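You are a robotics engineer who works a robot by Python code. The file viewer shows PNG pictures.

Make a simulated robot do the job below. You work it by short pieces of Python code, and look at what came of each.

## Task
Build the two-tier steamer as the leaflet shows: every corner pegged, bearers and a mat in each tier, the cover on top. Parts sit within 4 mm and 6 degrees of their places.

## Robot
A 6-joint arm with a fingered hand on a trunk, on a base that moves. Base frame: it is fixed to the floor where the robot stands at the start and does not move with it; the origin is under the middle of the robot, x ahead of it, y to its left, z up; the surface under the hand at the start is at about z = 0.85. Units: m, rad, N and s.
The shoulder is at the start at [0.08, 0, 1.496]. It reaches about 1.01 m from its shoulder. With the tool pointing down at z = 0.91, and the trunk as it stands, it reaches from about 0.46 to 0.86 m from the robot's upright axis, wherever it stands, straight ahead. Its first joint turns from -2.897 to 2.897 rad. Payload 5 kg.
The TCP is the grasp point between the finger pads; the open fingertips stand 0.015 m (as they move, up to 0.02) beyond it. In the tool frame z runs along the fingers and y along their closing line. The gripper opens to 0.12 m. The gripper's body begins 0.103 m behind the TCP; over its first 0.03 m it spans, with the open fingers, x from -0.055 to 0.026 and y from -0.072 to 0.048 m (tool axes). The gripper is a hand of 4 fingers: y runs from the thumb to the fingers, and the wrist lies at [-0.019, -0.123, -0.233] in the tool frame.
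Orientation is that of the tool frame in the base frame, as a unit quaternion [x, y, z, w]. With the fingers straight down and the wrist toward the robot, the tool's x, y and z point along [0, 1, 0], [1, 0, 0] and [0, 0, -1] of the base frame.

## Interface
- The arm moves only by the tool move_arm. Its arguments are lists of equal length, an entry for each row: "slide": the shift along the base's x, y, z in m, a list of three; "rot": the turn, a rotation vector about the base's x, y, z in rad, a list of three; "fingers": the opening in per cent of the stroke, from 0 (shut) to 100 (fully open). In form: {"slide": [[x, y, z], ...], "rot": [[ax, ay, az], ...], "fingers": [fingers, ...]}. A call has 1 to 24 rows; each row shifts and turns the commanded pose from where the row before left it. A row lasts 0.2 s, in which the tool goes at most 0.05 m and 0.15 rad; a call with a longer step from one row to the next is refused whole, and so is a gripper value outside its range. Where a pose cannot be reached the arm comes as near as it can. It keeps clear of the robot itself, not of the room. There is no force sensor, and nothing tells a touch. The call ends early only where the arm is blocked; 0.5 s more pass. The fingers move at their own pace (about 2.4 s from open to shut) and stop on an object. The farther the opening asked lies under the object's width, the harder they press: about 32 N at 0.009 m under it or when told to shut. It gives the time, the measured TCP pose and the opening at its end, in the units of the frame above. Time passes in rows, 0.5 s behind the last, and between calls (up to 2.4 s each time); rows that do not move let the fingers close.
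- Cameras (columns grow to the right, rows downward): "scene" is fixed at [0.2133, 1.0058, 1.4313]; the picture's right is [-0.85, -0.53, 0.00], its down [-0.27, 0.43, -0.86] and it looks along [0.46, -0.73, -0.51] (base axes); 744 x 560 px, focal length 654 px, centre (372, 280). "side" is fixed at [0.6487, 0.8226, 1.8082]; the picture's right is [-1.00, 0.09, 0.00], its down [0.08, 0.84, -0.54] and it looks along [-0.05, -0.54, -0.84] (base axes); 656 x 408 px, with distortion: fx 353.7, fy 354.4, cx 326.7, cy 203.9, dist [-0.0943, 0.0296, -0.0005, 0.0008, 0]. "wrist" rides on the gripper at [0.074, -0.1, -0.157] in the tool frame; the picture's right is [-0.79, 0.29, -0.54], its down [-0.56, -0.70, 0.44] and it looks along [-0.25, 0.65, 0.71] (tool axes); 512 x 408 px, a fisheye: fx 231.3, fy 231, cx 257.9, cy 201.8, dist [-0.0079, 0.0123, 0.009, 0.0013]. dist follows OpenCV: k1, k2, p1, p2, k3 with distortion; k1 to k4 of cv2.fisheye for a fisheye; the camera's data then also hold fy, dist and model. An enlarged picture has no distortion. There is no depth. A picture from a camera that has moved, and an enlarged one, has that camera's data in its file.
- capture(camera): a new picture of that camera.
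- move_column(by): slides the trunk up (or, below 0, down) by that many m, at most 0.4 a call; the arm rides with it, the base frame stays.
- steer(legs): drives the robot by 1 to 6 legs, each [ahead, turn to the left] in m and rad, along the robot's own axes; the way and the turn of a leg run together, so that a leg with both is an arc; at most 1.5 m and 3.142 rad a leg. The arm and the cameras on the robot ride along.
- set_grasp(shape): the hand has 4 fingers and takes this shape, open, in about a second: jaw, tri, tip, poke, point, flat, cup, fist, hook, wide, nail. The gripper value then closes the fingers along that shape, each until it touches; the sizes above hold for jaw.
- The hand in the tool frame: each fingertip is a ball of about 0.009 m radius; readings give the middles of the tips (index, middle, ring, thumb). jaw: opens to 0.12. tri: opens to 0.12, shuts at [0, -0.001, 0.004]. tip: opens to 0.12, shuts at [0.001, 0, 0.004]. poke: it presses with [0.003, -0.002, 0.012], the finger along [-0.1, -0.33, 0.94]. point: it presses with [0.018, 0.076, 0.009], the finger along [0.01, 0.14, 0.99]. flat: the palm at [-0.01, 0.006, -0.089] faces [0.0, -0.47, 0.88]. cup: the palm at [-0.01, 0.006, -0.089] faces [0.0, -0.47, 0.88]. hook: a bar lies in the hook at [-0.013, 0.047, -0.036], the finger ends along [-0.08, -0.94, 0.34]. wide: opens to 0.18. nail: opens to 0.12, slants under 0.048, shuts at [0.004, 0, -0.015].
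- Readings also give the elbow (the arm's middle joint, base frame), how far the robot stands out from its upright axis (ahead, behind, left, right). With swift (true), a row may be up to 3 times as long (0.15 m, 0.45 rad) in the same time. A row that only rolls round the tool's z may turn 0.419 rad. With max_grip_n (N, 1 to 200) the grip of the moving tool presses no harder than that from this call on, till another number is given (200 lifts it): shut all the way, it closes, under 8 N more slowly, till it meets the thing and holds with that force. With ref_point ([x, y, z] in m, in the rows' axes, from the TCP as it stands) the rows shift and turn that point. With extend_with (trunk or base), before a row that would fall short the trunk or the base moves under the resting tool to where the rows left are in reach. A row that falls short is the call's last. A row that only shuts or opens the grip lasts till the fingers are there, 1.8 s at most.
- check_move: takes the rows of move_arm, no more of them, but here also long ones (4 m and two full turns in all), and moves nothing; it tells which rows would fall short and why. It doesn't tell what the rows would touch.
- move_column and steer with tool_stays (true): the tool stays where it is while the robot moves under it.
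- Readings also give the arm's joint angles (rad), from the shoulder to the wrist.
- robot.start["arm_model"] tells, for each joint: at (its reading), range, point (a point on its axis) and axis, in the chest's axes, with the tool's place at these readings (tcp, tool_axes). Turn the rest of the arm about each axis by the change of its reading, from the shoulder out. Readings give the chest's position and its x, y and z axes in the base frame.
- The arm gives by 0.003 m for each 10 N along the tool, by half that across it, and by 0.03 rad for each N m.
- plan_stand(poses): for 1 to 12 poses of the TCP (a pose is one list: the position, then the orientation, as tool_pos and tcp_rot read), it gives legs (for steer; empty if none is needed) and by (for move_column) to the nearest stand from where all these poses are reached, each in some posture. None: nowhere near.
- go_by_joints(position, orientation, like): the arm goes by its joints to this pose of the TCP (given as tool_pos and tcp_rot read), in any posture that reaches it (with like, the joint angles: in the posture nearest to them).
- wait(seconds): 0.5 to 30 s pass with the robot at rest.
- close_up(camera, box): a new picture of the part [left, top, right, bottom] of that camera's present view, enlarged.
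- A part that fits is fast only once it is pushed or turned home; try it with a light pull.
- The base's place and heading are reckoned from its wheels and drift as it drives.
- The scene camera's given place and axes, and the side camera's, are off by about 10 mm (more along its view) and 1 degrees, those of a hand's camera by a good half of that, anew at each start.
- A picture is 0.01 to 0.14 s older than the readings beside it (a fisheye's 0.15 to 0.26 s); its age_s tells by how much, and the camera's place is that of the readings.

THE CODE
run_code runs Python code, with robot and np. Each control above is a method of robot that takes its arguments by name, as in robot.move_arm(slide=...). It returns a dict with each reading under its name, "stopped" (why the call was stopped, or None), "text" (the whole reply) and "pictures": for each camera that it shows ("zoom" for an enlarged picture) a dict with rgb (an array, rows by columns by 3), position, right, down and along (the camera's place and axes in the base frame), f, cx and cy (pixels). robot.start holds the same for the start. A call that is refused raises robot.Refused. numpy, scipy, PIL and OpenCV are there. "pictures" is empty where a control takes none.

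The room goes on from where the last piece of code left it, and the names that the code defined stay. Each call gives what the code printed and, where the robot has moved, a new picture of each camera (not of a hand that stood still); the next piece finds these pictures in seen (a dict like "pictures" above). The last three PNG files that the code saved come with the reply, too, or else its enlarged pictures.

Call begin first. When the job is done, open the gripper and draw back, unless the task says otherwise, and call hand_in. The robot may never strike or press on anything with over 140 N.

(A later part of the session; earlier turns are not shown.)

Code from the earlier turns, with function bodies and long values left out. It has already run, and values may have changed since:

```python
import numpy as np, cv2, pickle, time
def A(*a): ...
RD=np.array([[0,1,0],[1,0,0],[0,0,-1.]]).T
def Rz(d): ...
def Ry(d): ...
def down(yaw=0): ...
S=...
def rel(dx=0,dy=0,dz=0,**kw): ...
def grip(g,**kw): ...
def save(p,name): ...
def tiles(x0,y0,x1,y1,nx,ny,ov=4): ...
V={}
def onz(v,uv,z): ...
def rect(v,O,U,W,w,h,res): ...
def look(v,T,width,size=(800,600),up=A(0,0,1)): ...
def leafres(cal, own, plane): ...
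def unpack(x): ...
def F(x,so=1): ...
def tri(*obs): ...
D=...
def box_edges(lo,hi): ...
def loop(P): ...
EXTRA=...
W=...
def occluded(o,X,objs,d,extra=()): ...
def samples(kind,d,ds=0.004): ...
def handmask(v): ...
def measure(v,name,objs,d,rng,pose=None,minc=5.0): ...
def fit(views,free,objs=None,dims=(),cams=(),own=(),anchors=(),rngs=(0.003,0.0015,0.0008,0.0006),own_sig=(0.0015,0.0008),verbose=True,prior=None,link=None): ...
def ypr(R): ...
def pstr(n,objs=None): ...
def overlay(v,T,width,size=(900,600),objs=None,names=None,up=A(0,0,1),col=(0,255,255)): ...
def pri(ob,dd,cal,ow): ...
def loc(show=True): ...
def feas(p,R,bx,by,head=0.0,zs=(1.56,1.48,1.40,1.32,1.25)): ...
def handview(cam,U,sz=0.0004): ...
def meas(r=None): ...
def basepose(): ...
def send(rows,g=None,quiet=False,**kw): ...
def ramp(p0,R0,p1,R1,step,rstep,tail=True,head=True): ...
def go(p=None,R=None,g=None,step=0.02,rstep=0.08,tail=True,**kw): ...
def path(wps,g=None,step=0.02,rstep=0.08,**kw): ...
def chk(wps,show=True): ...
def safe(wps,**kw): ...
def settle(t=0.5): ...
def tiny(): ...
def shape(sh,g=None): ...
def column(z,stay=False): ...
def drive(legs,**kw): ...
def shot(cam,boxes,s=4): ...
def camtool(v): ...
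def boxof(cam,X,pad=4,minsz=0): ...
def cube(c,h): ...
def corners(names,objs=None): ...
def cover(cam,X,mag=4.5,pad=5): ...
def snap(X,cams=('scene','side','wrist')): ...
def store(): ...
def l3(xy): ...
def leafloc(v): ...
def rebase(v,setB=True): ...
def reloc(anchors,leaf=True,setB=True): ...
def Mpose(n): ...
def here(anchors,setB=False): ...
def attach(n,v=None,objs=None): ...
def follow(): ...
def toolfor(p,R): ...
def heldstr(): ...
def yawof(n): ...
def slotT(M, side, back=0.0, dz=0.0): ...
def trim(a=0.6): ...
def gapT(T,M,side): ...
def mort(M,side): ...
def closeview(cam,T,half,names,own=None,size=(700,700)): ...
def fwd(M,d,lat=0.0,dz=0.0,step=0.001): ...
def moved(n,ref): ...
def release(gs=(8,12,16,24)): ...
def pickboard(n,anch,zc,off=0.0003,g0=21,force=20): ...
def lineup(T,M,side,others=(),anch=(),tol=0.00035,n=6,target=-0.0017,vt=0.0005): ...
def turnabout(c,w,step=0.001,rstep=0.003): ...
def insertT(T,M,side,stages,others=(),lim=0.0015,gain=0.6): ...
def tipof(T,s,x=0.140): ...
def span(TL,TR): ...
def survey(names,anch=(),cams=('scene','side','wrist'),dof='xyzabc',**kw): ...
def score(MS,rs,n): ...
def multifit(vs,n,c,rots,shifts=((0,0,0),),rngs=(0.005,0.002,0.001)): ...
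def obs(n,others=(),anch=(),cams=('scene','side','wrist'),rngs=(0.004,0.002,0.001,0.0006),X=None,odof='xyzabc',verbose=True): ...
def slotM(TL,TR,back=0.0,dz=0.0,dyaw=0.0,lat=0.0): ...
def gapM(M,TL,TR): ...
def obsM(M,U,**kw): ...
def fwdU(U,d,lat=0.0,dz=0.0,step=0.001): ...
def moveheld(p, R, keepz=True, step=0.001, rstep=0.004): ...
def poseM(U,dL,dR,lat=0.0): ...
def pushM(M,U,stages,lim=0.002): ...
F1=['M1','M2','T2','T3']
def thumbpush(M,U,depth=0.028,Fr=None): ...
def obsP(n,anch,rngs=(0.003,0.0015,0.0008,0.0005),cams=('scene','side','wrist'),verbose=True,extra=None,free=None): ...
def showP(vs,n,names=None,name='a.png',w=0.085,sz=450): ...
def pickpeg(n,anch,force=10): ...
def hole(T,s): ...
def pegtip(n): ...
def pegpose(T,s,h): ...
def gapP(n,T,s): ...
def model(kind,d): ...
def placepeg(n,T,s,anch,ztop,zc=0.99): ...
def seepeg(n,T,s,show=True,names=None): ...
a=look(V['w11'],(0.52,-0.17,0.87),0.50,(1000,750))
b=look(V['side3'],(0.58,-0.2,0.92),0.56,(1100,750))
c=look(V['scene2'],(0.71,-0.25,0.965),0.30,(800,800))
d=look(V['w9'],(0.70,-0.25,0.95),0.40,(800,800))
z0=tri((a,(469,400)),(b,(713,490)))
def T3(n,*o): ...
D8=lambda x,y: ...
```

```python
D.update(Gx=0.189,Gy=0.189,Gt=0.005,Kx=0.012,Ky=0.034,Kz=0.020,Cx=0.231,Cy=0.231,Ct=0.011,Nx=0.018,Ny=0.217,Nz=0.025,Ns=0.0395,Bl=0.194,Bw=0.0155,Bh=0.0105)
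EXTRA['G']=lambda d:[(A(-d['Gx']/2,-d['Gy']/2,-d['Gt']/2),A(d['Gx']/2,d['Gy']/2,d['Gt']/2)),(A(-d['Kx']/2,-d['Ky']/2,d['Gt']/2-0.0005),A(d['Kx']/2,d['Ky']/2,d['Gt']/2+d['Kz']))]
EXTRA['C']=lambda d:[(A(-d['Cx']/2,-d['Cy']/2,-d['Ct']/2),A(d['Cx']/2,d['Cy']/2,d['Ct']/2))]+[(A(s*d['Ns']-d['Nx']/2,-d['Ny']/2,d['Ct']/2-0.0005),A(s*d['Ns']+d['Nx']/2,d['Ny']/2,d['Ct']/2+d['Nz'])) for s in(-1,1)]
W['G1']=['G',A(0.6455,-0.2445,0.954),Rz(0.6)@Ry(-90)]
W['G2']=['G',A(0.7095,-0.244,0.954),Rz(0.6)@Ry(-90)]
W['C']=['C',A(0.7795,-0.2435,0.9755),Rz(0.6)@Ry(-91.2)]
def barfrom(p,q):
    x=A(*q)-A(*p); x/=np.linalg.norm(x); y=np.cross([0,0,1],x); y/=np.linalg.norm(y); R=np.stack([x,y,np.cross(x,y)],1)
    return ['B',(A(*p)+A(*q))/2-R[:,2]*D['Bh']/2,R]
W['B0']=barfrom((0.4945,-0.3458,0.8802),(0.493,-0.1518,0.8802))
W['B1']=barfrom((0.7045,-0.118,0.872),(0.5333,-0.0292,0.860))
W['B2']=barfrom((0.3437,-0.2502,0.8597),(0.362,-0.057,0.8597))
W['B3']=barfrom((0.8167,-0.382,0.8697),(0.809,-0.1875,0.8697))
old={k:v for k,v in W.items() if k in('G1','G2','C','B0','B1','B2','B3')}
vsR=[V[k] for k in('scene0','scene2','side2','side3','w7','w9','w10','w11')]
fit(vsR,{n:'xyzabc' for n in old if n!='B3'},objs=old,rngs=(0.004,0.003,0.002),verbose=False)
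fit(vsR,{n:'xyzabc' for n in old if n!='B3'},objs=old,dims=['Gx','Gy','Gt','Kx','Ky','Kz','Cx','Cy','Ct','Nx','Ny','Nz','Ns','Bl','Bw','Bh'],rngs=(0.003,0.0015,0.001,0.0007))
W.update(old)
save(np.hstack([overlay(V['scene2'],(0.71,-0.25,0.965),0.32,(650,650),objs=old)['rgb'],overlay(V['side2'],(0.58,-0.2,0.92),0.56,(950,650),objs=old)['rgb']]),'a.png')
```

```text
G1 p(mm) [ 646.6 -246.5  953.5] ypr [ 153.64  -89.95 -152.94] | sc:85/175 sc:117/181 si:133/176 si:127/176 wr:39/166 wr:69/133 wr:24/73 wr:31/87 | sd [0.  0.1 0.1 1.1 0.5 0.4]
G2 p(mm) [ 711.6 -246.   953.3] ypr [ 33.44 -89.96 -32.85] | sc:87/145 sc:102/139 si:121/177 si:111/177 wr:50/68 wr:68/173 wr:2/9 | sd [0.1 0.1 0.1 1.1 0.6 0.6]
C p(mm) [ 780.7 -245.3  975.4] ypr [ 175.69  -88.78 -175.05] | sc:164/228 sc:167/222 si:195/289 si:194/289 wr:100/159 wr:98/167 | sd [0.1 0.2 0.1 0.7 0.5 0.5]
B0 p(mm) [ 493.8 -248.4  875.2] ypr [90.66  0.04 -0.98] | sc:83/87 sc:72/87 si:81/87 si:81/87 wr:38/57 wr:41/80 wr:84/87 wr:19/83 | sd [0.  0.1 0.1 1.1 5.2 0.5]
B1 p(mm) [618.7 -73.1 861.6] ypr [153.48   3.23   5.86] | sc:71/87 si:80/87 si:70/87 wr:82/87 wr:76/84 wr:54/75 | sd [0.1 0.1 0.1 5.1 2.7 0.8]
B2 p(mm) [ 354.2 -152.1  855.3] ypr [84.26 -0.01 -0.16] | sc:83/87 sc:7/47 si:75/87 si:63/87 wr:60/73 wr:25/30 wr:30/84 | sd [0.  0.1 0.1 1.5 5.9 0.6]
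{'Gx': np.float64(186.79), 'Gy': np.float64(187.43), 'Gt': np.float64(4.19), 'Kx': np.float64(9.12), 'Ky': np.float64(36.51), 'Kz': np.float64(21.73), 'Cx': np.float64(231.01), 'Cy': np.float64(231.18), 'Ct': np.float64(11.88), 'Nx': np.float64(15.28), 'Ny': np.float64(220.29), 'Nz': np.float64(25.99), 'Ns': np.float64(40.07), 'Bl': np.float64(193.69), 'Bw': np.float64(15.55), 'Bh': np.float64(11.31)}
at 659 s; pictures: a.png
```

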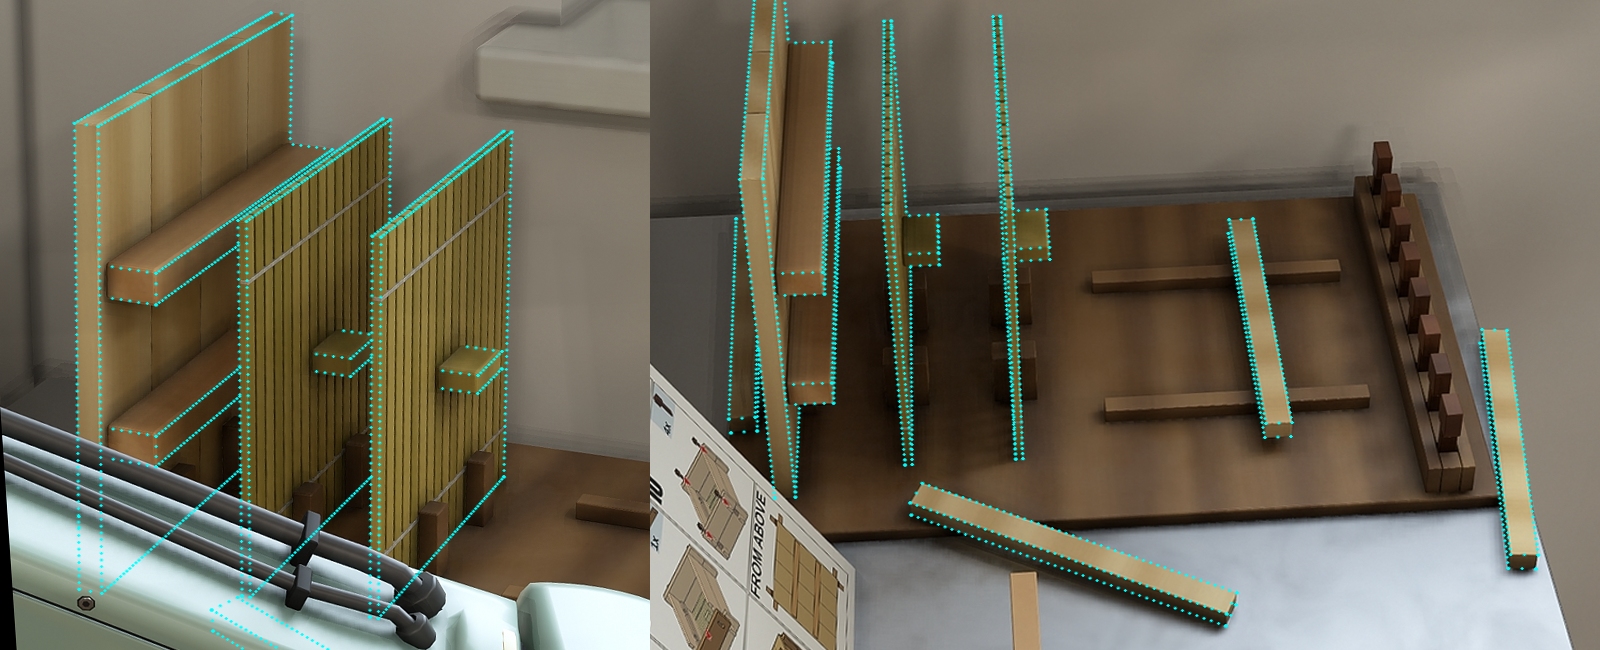

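```python
D.update(Bh=0.0114); W['B3'][1][2]=0.8652; store()
def locate(anch,boxes=None,setB=False):
    settle(); v=shot('wrist',boxes or tiles(40,30,330,400,1,2),4); MS,rs=fit([v],{},anchors=anch,own=[0],own_sig=(0.004,0.003),rngs=(0.004,0.002,0.001,0.0006),verbose=False)
    print('inliers',sum((np.abs(r)<0.0003).sum() for r in rs),'/',sum(m['n0'] for _,_,m in MS)); rebase(v,setB); return v
safe([((0.50,0.10,1.0),down(0)),((0.49,-0.10,0.99),down(0))])
column(1.33,stay=True); grip(25,quiet=True)
p=W['B0'][1]; RG=down(yawof('B0')-90); PG=p+A(0.0002,-0.0005,0.0045)
safe([((PG[0],PG[1],0.96),RG),(PG+A(0,0,0.04),RG)])
v=locate(F1+['B0','B1','B2','G1','P4']); chk([(PG,RG)]); print(S.last['joint angles'],S.last['elbow']); tiny()
```

```text
t=665.8 p [ 0.4888 -0.1009  0.9897] err mm [-1.2 -0.9 -0.3] rot err deg [ 0.08  0.08 -0.21] w 0.0257 
column 1.330 t=667.5 p [ 0.4887 -0.1008  0.9901] err mm [-1.3 -0.8  0.1] rot err deg [ 0.08 -0.08 -0.37] w 0.0257 
 t=672.1 p [ 0.4925 -0.2506  0.9194] err mm [-1.5 -1.7 -0.3] rot err deg [-0.24  0.08 -0.38] w 0.0314 
inliers 319 / 510
true-cmd [ 1.49 -1.56 -0.57] [-0.2  -0.01 -0.08]
every row is in reach
[0.82, 0.82, 0.0, 1.075, 0.457, -1.433, -0.777] [0.1355, -0.0208, 1.0824]
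at 673 s; pictures: scene, wrist, side, t.png
```

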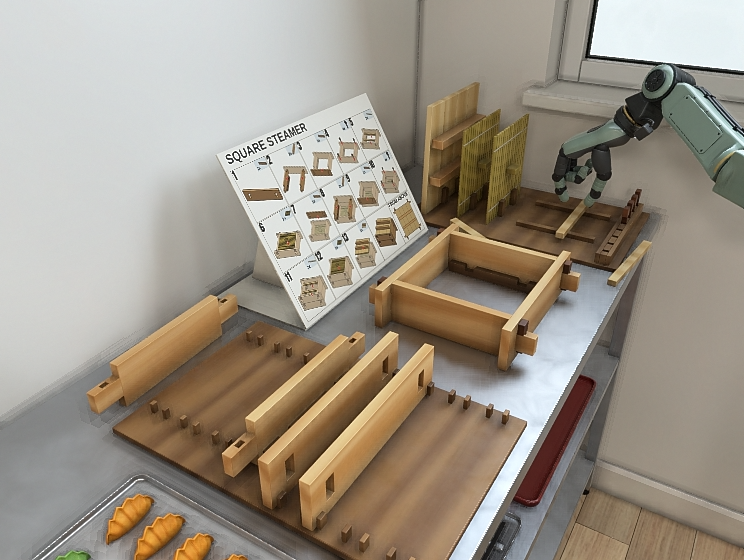

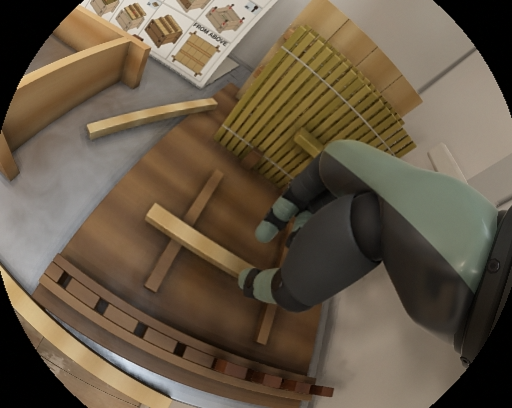

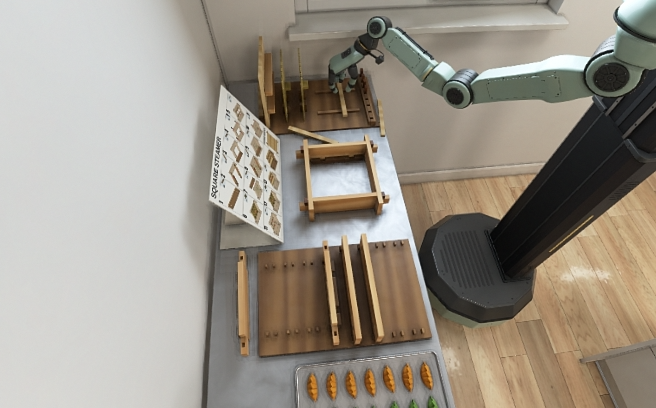

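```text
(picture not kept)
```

```python
go(PG+A(0,0,0.001),RG,step=0.003)
grip(0,max_grip_n=10,quiet=True); r=settle(); print(r['grip_width'],r['fingertips'][0],r['fingertips'][3]); attach('B0')
rel(dz=0.015,step=0.002,tail=False); rel(dz=0.065,step=0.008)
vs=obs('B0',anch=F1+['G1','B1'],rngs=(0.005,0.002,0.001,0.0006))
save(np.hstack([overlay(v,W['B0'][1],0.22,(500,400),names=['B0'])['rgb'] for v in vs]),'a.png')
```

```text
t=676.1 p [ 0.4927 -0.2487  0.8799] err mm [-1.3  0.2 -0.8] rot err deg [-0.24  0.08 -0.38] w 0.0314 
0.0125 [0.002, 0.0138, 0.0054] [-0.0004, -0.0166, 0.003]
 t=680.2 p [ 0.4905 -0.2499  0.8958] err mm [-3.5 -1.   0.1] rot err deg [-0.24  0.08 -0.38] w 0.0134 
 t=683.4 p [ 0.4915 -0.2486  0.9617] err mm [-2.6  0.3  1. ] rot err deg [-0.24  0.08 -0.38] w 0.0134 
B0 p(mm) [ 494.5 -247.   956.3] ypr [93.06  0.   -0.82] | sc:46/57 si:35/43 wr:50/77 | sd [0.1 0.3 0.3 3.  7.7 1.8]
own 2 [-0.06 -0.09  0.14] [ 1.49 -0.55  0.43]
B0 in tool [ 1.  -0.   4.9], rot [-0.8   0.33 -2.62] | true-cmd [0.49 0.98 0.48] [-0.31 -0.03 -0.23]
at 684 s; pictures: scene, wrist, side, a.png
```

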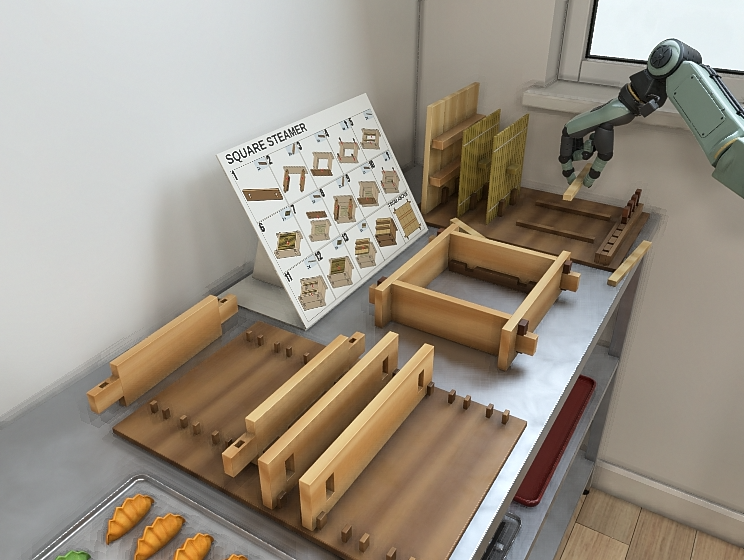

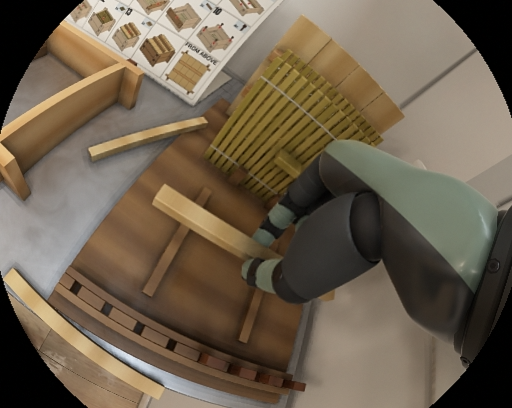

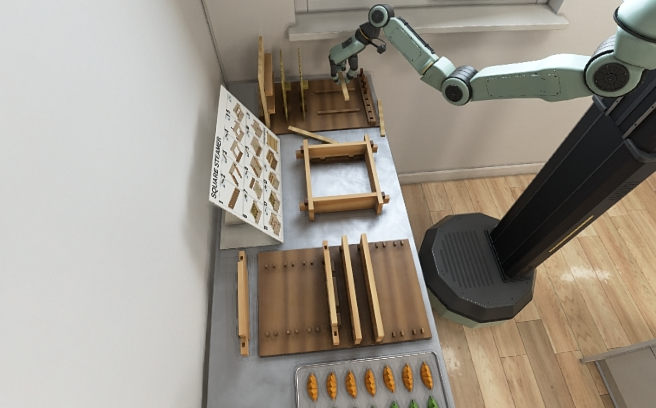

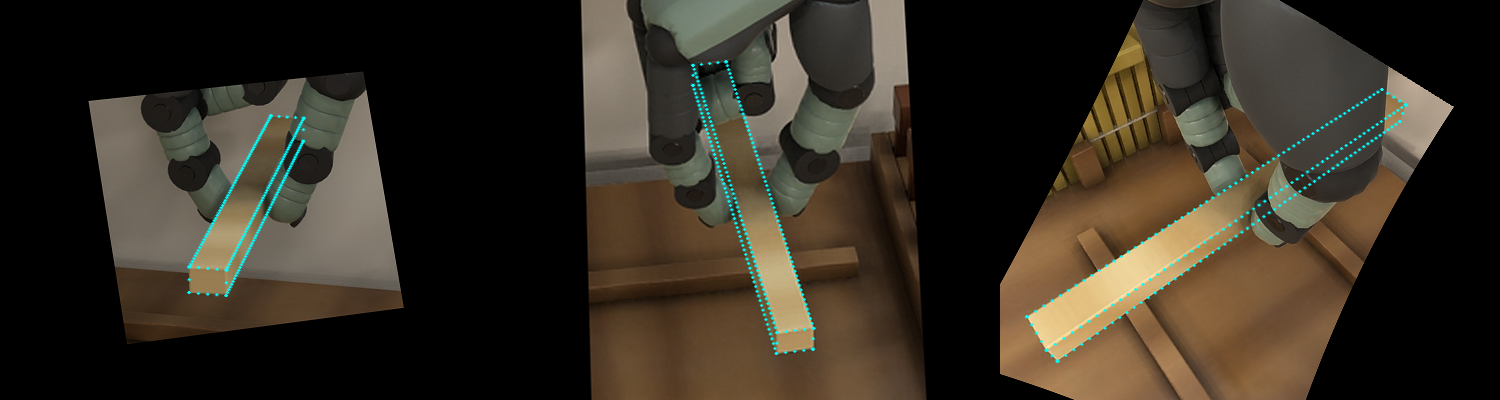

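```python
def notches(TL,TR,s):
    out=[]
    for T in (TL,TR):
        k,p,R=W[T]; a=R[:,0]*np.sign(R[0,0]); out.append(p+s*0.0497*a+R[:,1]*0.007+A(0,0,-0.035+0.0095))
    return out   # middles of the notch floors, at the boards' inner faces
def notchpose(TL,TR,s,h,tilt=0.0):
    a,b=notches(TL,TR,s); d=a-b; yw=np.degrees(np.arctan2(d[1],d[0]))
    return (a+b)/2+A(0,0,0.006+h),Rz(yw-90)@Ry(tilt)@Rz(90)
def gapB(n,TL,TR,s):
    c,R=notchpose(TL,TR,s,0); Rb=R@Rz(-90); k,p,Rn=W[n]; ax=Rn[:,0]*np.sign(Rn[:,0]@Rb[:,1])
    eL=Rb.T@(p+0.091*ax-c); eR=Rb.T@(p-0.091*ax-c); up=Rb.T@Rn[:,2]
    print('%s: left end x %.2f h %.2f | right end x %.2f h %.2f | along %.2f | tilt %.1f'%(n,eL[0]*1000,eL[2]*1000,eR[0]*1000,eR[2]*1000,(eL[1]+eR[1])*500,np.degrees(np.arctan2(up[0],up[2]))))
    return eL,eR
trim(0.6)
tp,tR=toolfor(*notchpose('T2','T3',1,0.066,-9))
safe([((0.50,-0.05,0.975),S.R),((tp[0]-0.03,tp[1],0.975),tR)])
column(1.42,stay=True)
safe([(tp,tR)],step=0.008)
vs=obs('B0',anch=F1,X=corners(['B0','T2','T3'])); gapB('B0','T2','T3',1); print([np.linalg.norm(np.subtract(*notches('T2','T3',s))) for s in(1,-1)])
o=dict(W); o['L2']=['Tl',W['T2'][1],W['T2'][2]]; o['L3']=['Tl',W['T3'][1],W['T3'][2]]
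save(overlay(vs[2],(0.57,0.15,0.89),0.3,(800,600),objs=o,names=['B0','L2','L3'])['rgb'],'a.png')
```

```text
t=689.7 p [0.5594 0.1309 0.9744] err mm [-1.8 -1.5 -0.6] rot err deg [ 0.47  0.16 -0.02] w 0.0135 
column 1.420 t=691.8 p [0.5607 0.1308 0.9727] err mm [-0.5 -1.6 -2.3] rot err deg [ 0.47  0.16 -0.02] w 0.0127 
 t=694.5 p [0.5909 0.1312 0.9349] err mm [-0.3 -1.2 -0.7] rot err deg [ 0.29 -0.    0.13] w 0.0127 
B0 p(mm) [591.5 133.1 930.2] ypr [91.53 -0.58 -8.95] | sc:51/61 si:37/48 wr:51/79 | sd [0.1 0.2 0.2 2.3 7.6 1.6]
own 2 [-0.07  0.02  0.26] [ 0.57 -0.91 -0.91]
B0 in tool [1.3 0.2 4.9], rot [-0.66  0.68 -3.39] | true-cmd [-0.59 -0.55 -0.62] [ 0.34 -0.07  0.33]
B0: left end x -2.24 h 66.34 | right end x 1.41 h 64.50 | along -0.20 | tilt -8.9
[np.float64(0.19605388814634928), np.float64(0.19621146648370286)]
at 695 s; pictures: scene, wrist, side, a.png
```

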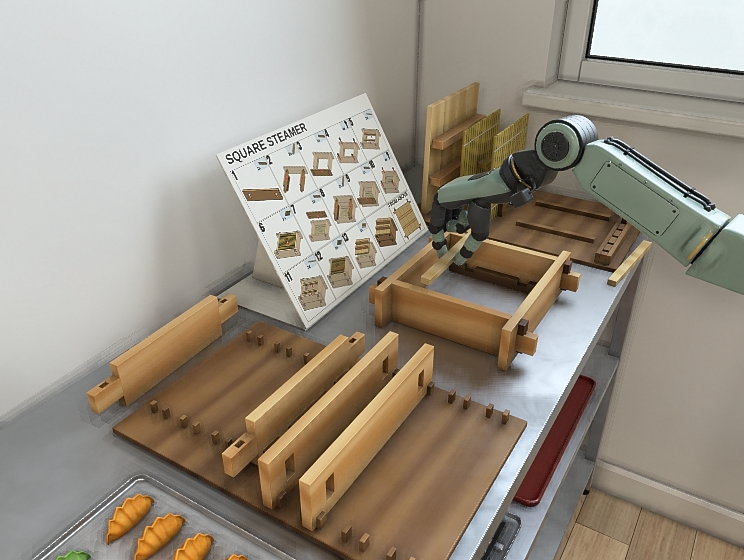

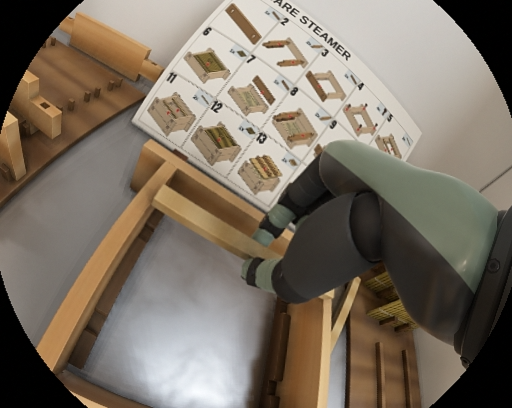

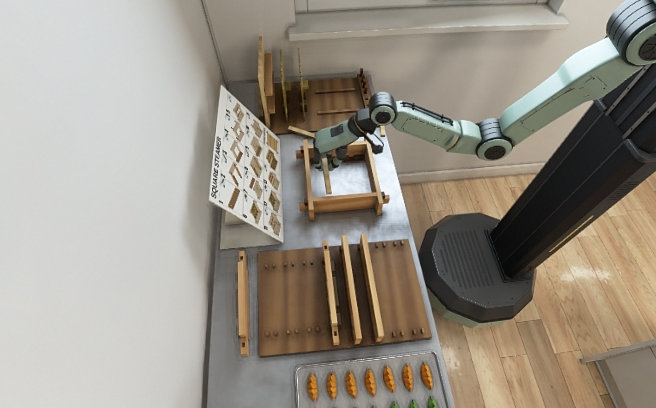

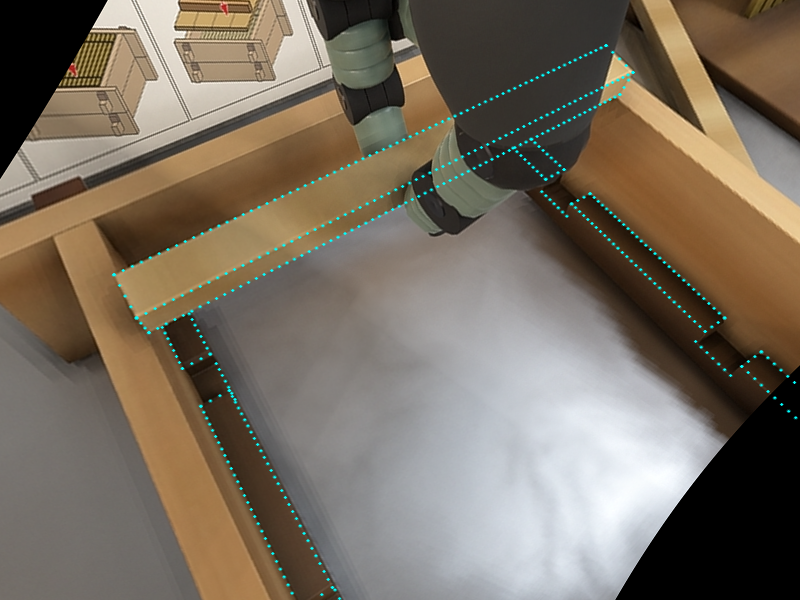

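```python
trim(0.6)
def obsB(n,TL,TR,s,anch):
    vs=obs(n,anch=anch,X=corners([n,TL,TR]),verbose=False); print('   ',heldstr(),'dev',np.round(S.dev[0]*1000,1)); return vs,gapB(n,TL,TR,s)
go(*toolfor(*notchpose('T2','T3',1,0.064,-9)),step=0.001,rstep=0.004,quiet=True); vs,g=obsB('B0','T2','T3',1,F1); trim(0.5)
go(toolfor(*notchpose('T2','T3',1,0.050,-9))[0],step=0.0015,tail=False,quiet=True); vs,g=obsB('B0','T2','T3',1,F1)
if min(g[0][2],g[1][2])>0.047 and max(g[0][2],g[1][2])<0.053:
    go(toolfor(*notchpose('T2','T3',1,0.014,-9))[0],step=0.003,quiet=True); vs,g=obsB('B0','T2','T3',1,F1)
sv=shot('side',[boxof('side',cube(S.p+A(0.02,0,0.03),0.06))],6)
save(np.hstack([overlay(vs[2],(0.58,0.15,0.88),0.26,(700,500),objs=dict(o,B0=W['B0']),names=['B0','L2','L3'])['rgb'],look(sv,S.p+A(0.02,0,0.03),0.14,(500,500))['rgb']]),'a.png')
```

```text
B0 in tool [1.8 0.1 5. ], rot [-0.86  0.87 -0.55] dev [ 0.1 -0.7 -0.2]
B0: left end x 4.28 h 65.00 | right end x -4.05 h 62.49 | along -0.20 | tilt -9.4
    B0 in tool [2.  0.2 5. ], rot [-0.68  0.86 -0.17] dev [-1.3  0.6 -0.5]
B0: left end x 3.80 h 50.50 | right end x -5.96 h 48.47 | along 0.78 | tilt -8.9
    B0 in tool [1.5 0.  4.6], rot [-0.67  1.   -1.46] dev [ 0.2  0.7 -0.9]
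B0: left end x 3.01 h 14.27 | right end x -2.82 h 12.63 | along 0.27 | tilt -8.8
at 704 s; pictures: scene, wrist, side, a.png
```

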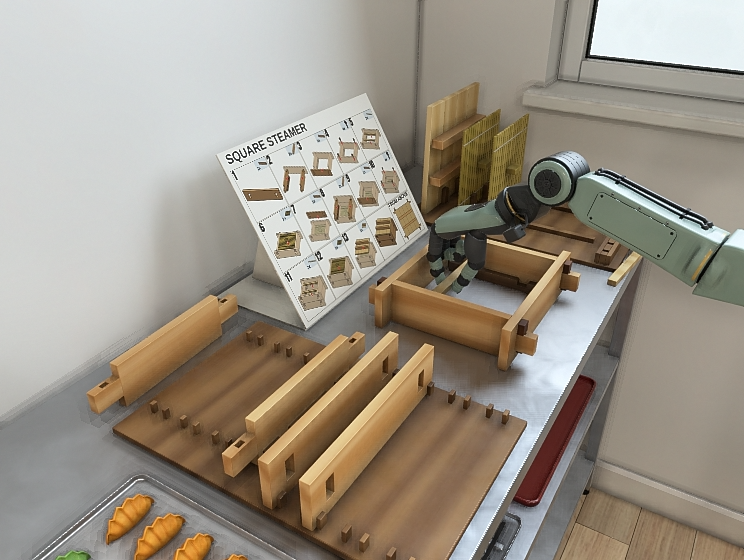

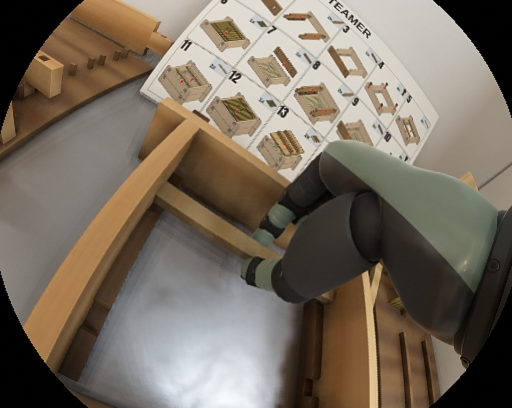

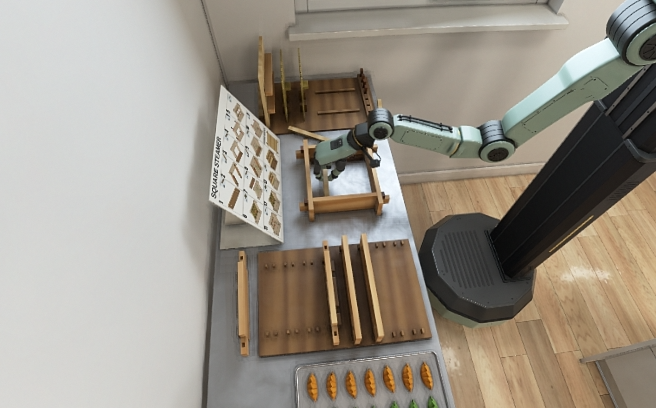

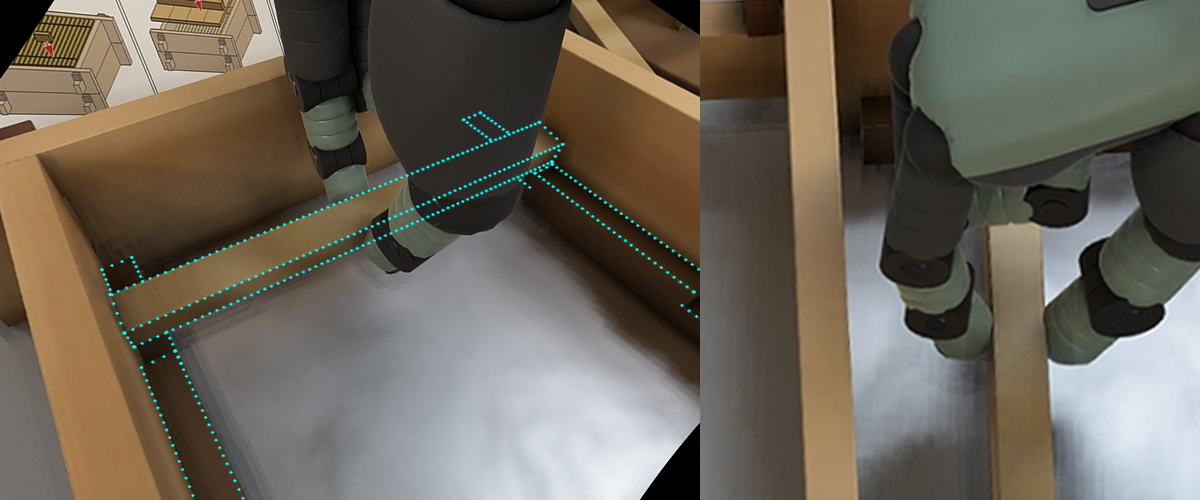

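```python
def moveB(n,TL,TR,s,u,h,tilt,rot=True,step=0.001):
    p,R=notchpose(TL,TR,s,h,tilt); p=p+notchpose(TL,TR,s,0)[1]@A(0,-u,0)
    tp,tR=toolfor(p,R)
    if rot: go(tp,tR,step=step,rstep=0.005,tail=False,quiet=True)
    else: go(p-S.R@S.held[1],step=step,tail=False,quiet=True)
trim(0.5)
moveB('B0','T2','T3',1,0.0015,0.0112,-9); vs,g=obsB('B0','T2','T3',1,F1); tiny()
```

```text
B0 in tool [ 1.5 -0.   4.6], rot [-0.37  0.97 -1.44] dev [ 0.1 -0.5 -0.4]
B0: left end x 2.07 h 10.97 | right end x 0.93 h 10.77 | along -0.52 | tilt -8.8
at 706 s; pictures: scene, wrist, side, t.png
```

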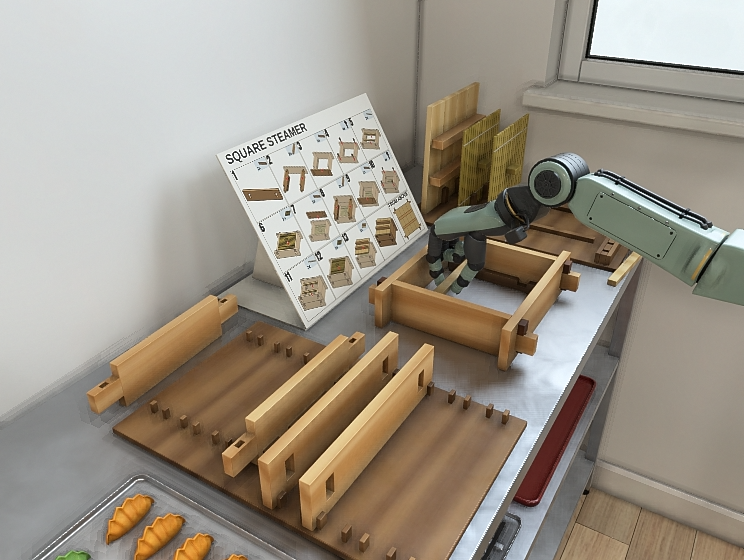

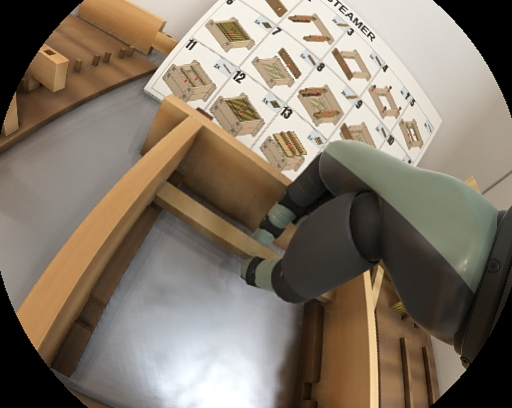

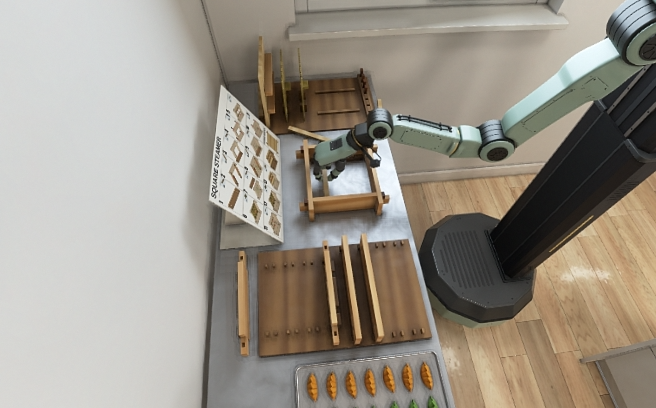

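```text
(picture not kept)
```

```python
moveB('B0','T2','T3',1,0.001,0.0086,-9,rot=False); moveB('B0','T2','T3',1,-0.0008,0.0082,-9,rot=False); vs,g=obsB('B0','T2','T3',1,F1)
if all(-0.002<e[0]<0.0007 and e[2]<0.0095 for e in g):
    moveB('B0','T2','T3',1,-0.0005,0.0035,-9,rot=False); vs,g=obsB('B0','T2','T3',1,F1)
save(overlay(vs[2],(0.58,0.15,0.88),0.26,(700,500),objs=dict(o,B0=W['B0']),names=['B0','L2','L3'])['rgb'],'a.png')
```

```text
B0 in tool [1.6 0.2 4.6], rot [-0.08  0.83 -1.69] dev [-0.1 -0.2 -0.9]
B0: left end x -0.42 h 7.11 | right end x -0.86 h 7.37 | along -0.08 | tilt -8.5
    B0 in tool [ 1.4 -0.   4. ], rot [ 0.8   0.26 -1.8 ] dev [ 0.4 -0.3 -0.6]
B0: left end x -0.28 h 2.43 | right end x -0.51 h 4.56 | along -0.49 | tilt -7.6
at 710 s; pictures: scene, wrist, side, a.png
```

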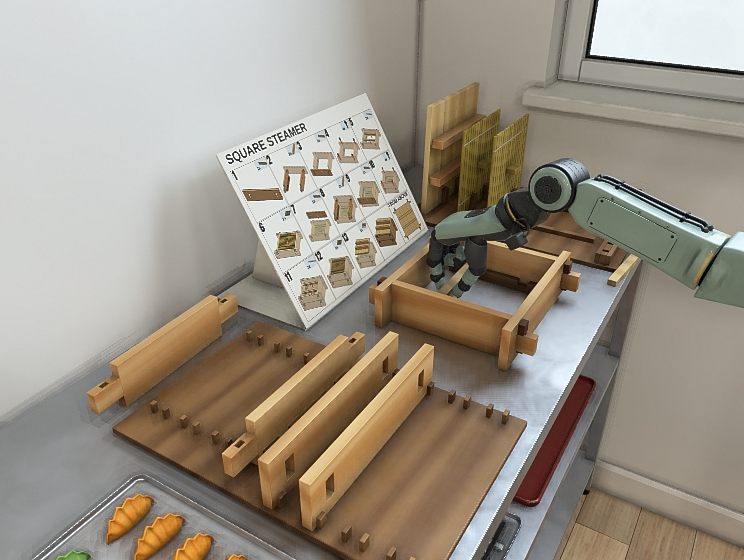

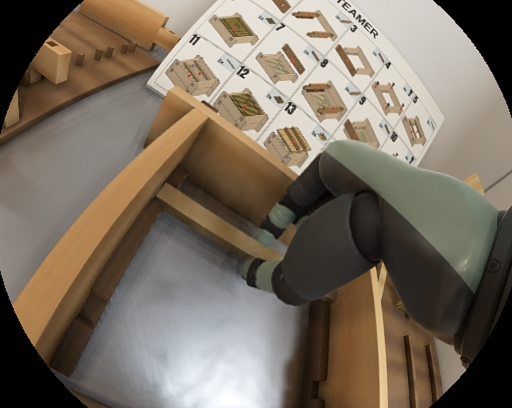

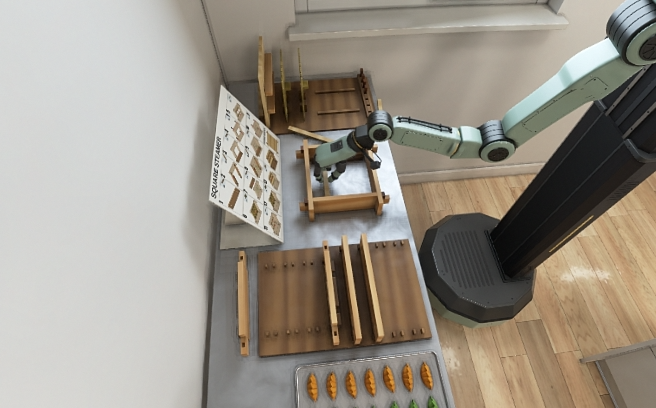

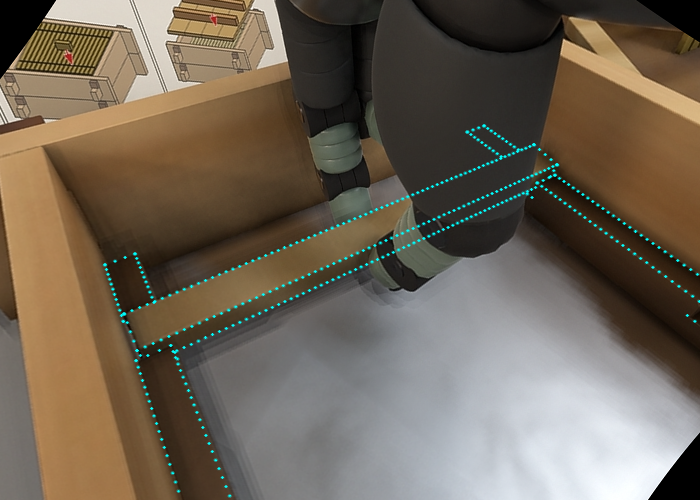

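```python
release((13,17,20))
go(S.p+A(0,0,0.016),step=0.002,tail=False,quiet=True); go(S.p+A(-0.02,0,0.07),step=0.008,quiet=True)
safe([((0.53,0.08,0.975),down(0))])
W['B0']=['B',*notchpose('T2','T3',1,0)]
vs=survey(F1+['B0'],verbose=False); gapB('B0','T2','T3',1); [print(pstr(n)) for n in F1]; store()
save(overlay(vs[2],(0.56,0.14,0.88),0.3,(700,500),names=['B0'])['rgb'],'a.png')
```

```text
open 0.0241 [[0.0007, 0.0206, 0.0053], [-0.0117, -0.0051, -0.0541], [-0.0334, -0.0083, -0.0661], [-0.0005, -0.022, 0.0039]]
 t=719.8 p [0.5295 0.0799 0.9753] err mm [-0.5 -0.1  0.3] rot err deg [-0.25 -0.4  -0.37] w 0.0241 
true-cmd [-0.18  0.79 -0.53] [-0.23 -0.3  -0.04]
B0: left end x -0.18 h 0.40 | right end x 0.34 h 0.44 | along -1.25 | tilt -0.6
M1 p(mm) [647.4 134.2 884.1] ypr [90.4   0.02 -0.05]
M2 p(mm) [437.2 131.8 884.4] ypr [90.43  0.01 -0.07]
T2 p(mm) [541.3 238.3 884.2] ypr [-179.38   -0.03   -0.03]
T3 p(mm) [542.7  27.9 884.3] ypr [ 0.67 -0.05  0.2 ]
at 720 s; pictures: scene, wrist, side, a.png
```

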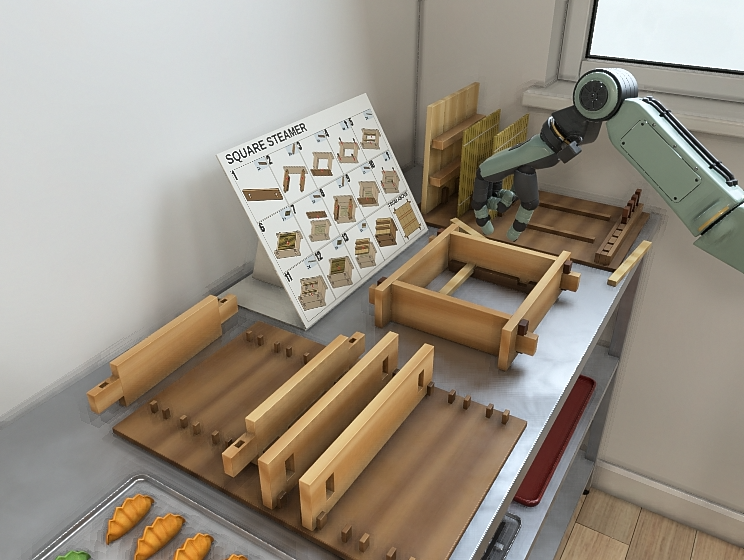

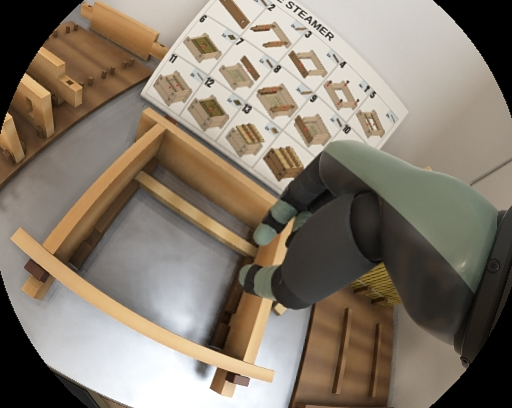

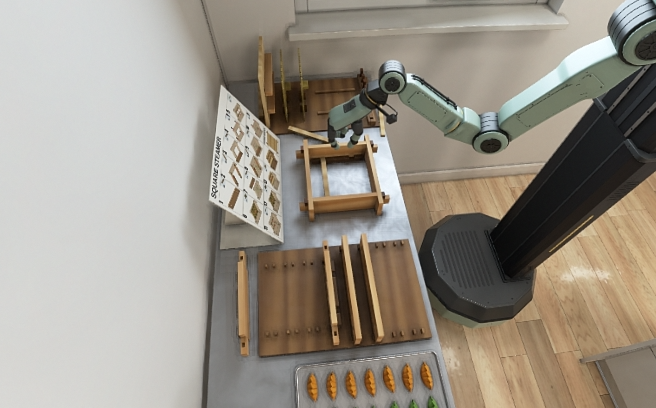

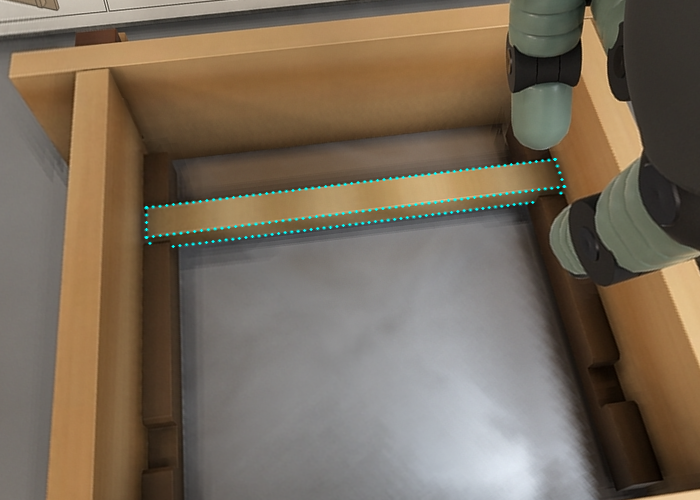

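```python
def topmap(v,x0,x1,y0,y1,z,res=0.0004,step=0.01):
    # picture: right = -y, up = +x
    im=rect(v,A(x1,y1,z),A(0,-1,0),A(-1,0,0),y1-y0,x1-x0,res).copy(); ov=im.copy()
    for x in np.arange(np.ceil(x0/step)*step,x1,step):
        j=int((x1-x)/res); cv2.line(ov,(0,j),(im.shape[1],j),(0,255,255),1); 
    for y in np.arange(np.ceil(y0/step)*step,y1,step):
        i=int((y1-y)/res); cv2.line(ov,(i,0),(i,im.shape[0]),(0,255,255),1)
    im=cv2.addWeighted(im,0.75,ov,0.25,0)
    for x in np.arange(np.ceil(x0/step/2)*step*2,x1,step*2): cv2.putText(im,'%d'%round(x*1000),(2,int((x1-x)/res)),0,0.4,(255,0,0),1)
    for y in np.arange(np.ceil(y0/step/2)*step*2,y1,step*2): cv2.putText(im,'%d'%round(y*1000),(int((y1-y)/res),12),0,0.4,(255,0,0),1)
    return im
save(np.vstack([topmap(V['w11'],0.32,0.42,-0.28,-0.02,0.8595,0.00025),topmap(V['scene0'],0.32,0.42,-0.28,-0.02,0.8492,0.00025)]),'a.png')
```

```text
at 720 s; pictures: a.png
```

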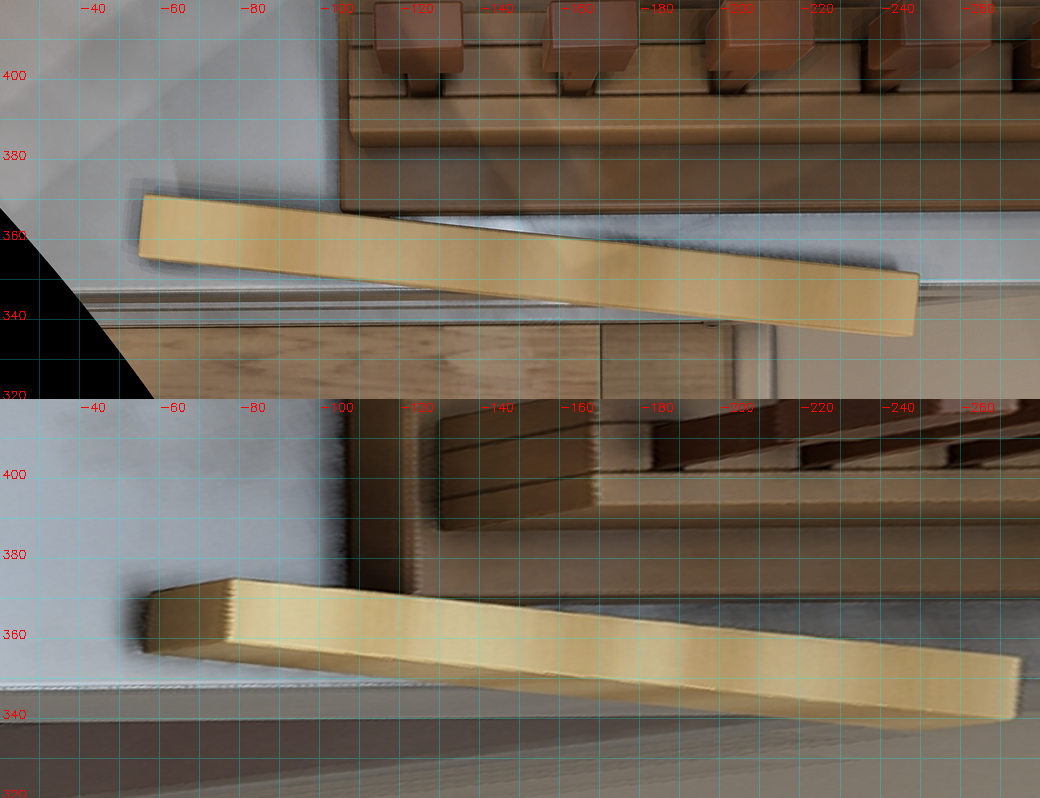

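```python
shape('tri',24)
k,p,R=W['B2']; ax=R[:,0]; RG=Rz(yawof('B2')-90)@Ry(-3)@RD; PG=p+ax*0.073; PG[2]=0.8630; PG=PG+A(0.0005,0,0)
print(PG)
safe([((0.40,-0.06,0.975),RG),(PG+A(0,0,0.03),RG)])
v=locate(F1+['B1','B2','G1','P4']); chk([(PG,RG)])
go(PG+A(0,0,0.006),RG,step=0.003); v=locate(F1+['B1','B2','G1','P4'])
sv=shot('scene',[boxof('scene',cube(PG,0.04))],6); save(look(sv,PG,0.1,(600,450)),'a.png')
```

```text
tri 0.0304
[ 0.362  -0.0795  0.863 ]
 t=728.3 p [ 0.3597 -0.0785  0.8949] err mm [-2.2  1.   1.9] rot err deg [ 0.71  0.12 -0.13] w 0.0304 
inliers 328 / 560
true-cmd [ 0.45 -0.35  0.98] [0.6  0.14 0.28]
every row is in reach
 t=731.1 p [ 0.3612 -0.0803  0.8698] err mm [-0.8 -0.8  0.8] rot err deg [-0.27 -0.31 -0.48] w 0.0304 
inliers 279 / 466
true-cmd [-0.27 -1.32  0.06] [-0.2  -0.4  -0.16]
at 732 s; pictures: scene, wrist, side, a.png
```

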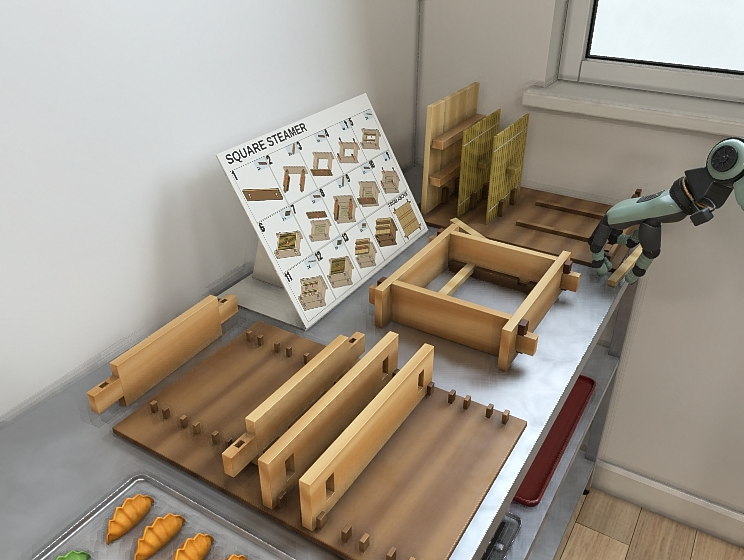

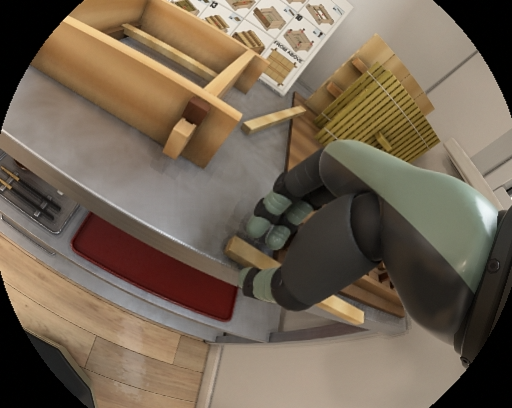

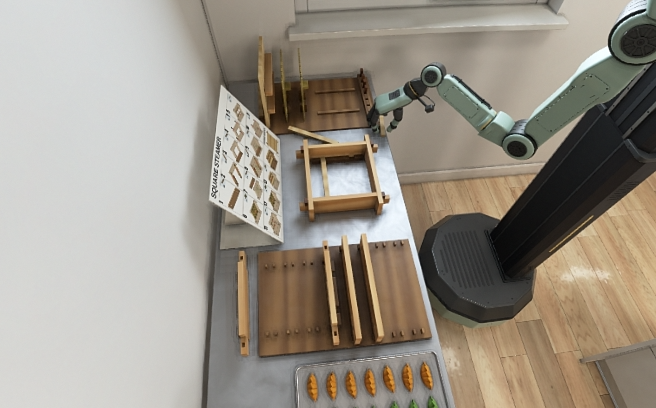

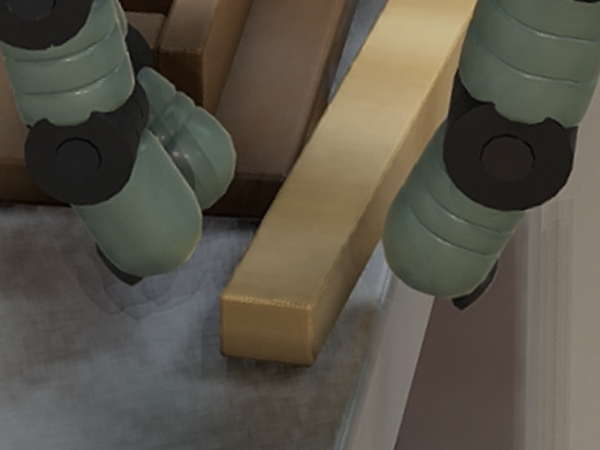

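```python
PG=PG+ax*0.003
go(PG,step=0.001,tail=False); grip(18,quiet=True)
grip(0,max_grip_n=14,quiet=True); r=settle(); print(r['grip_width'],r['fingertips']); attach('B2')
rel(dz=0.004,step=0.001,tail=False)
vs=obs('B2',anch=F1+['G1','B1'],rngs=(0.005,0.002,0.001,0.0006))
save(np.hstack([overlay(v,W['B2'][1],0.22,(500,400),names=['B2'])['rgb'] for v in vs]),'a.png')
```

```text
t=733.7 p [ 0.3604 -0.0766  0.8634] err mm [-1.9 -0.1  0.4] rot err deg [-0.08 -0.08 -0.48] w 0.0294 
0.0165 [[0.0107, 0.0156, 0.0049], [-0.0109, 0.0145, 0.0034], [-0.0324, -0.0041, -0.0788], [0.001, -0.015, 0.0023]]
 t=737.2 p [ 0.3608 -0.0757  0.8655] err mm [-1.5  0.8 -1.5] rot err deg [-0.15  0.17 -0.41] w 0.0144 
B2 p(mm) [ 353.5 -150.7  860. ] ypr [84.33  1.6   1.03] | sc:7/55 si:5/23 wr:20/76 | sd [0.3 0.9 0.6 7.1 9.6 5.1]
own 2 [ 0.01  0.03 -0.03] [-1.01 -0.32 -0.53]
multifit 0.45
B2 p(mm) [ 351.5 -150.9  856.4] ypr [80.92 -0.68 -1.57] | sc:20/54 si:18/24 wr:53/78 | sd [0.2 0.6 0.3 5.3 8.5 3.4]
own 2 [-0.   -0.01  0.05] [ 0.78 -0.81 -0.23]
B2 in tool [-75.   -3.   10.5], rot [1.75 0.85 2.81] | true-cmd [-0.13 -0.06 -0.33] [-0.12  0.1  -0.41]
at 738 s; pictures: scene, wrist, side, a.png
```

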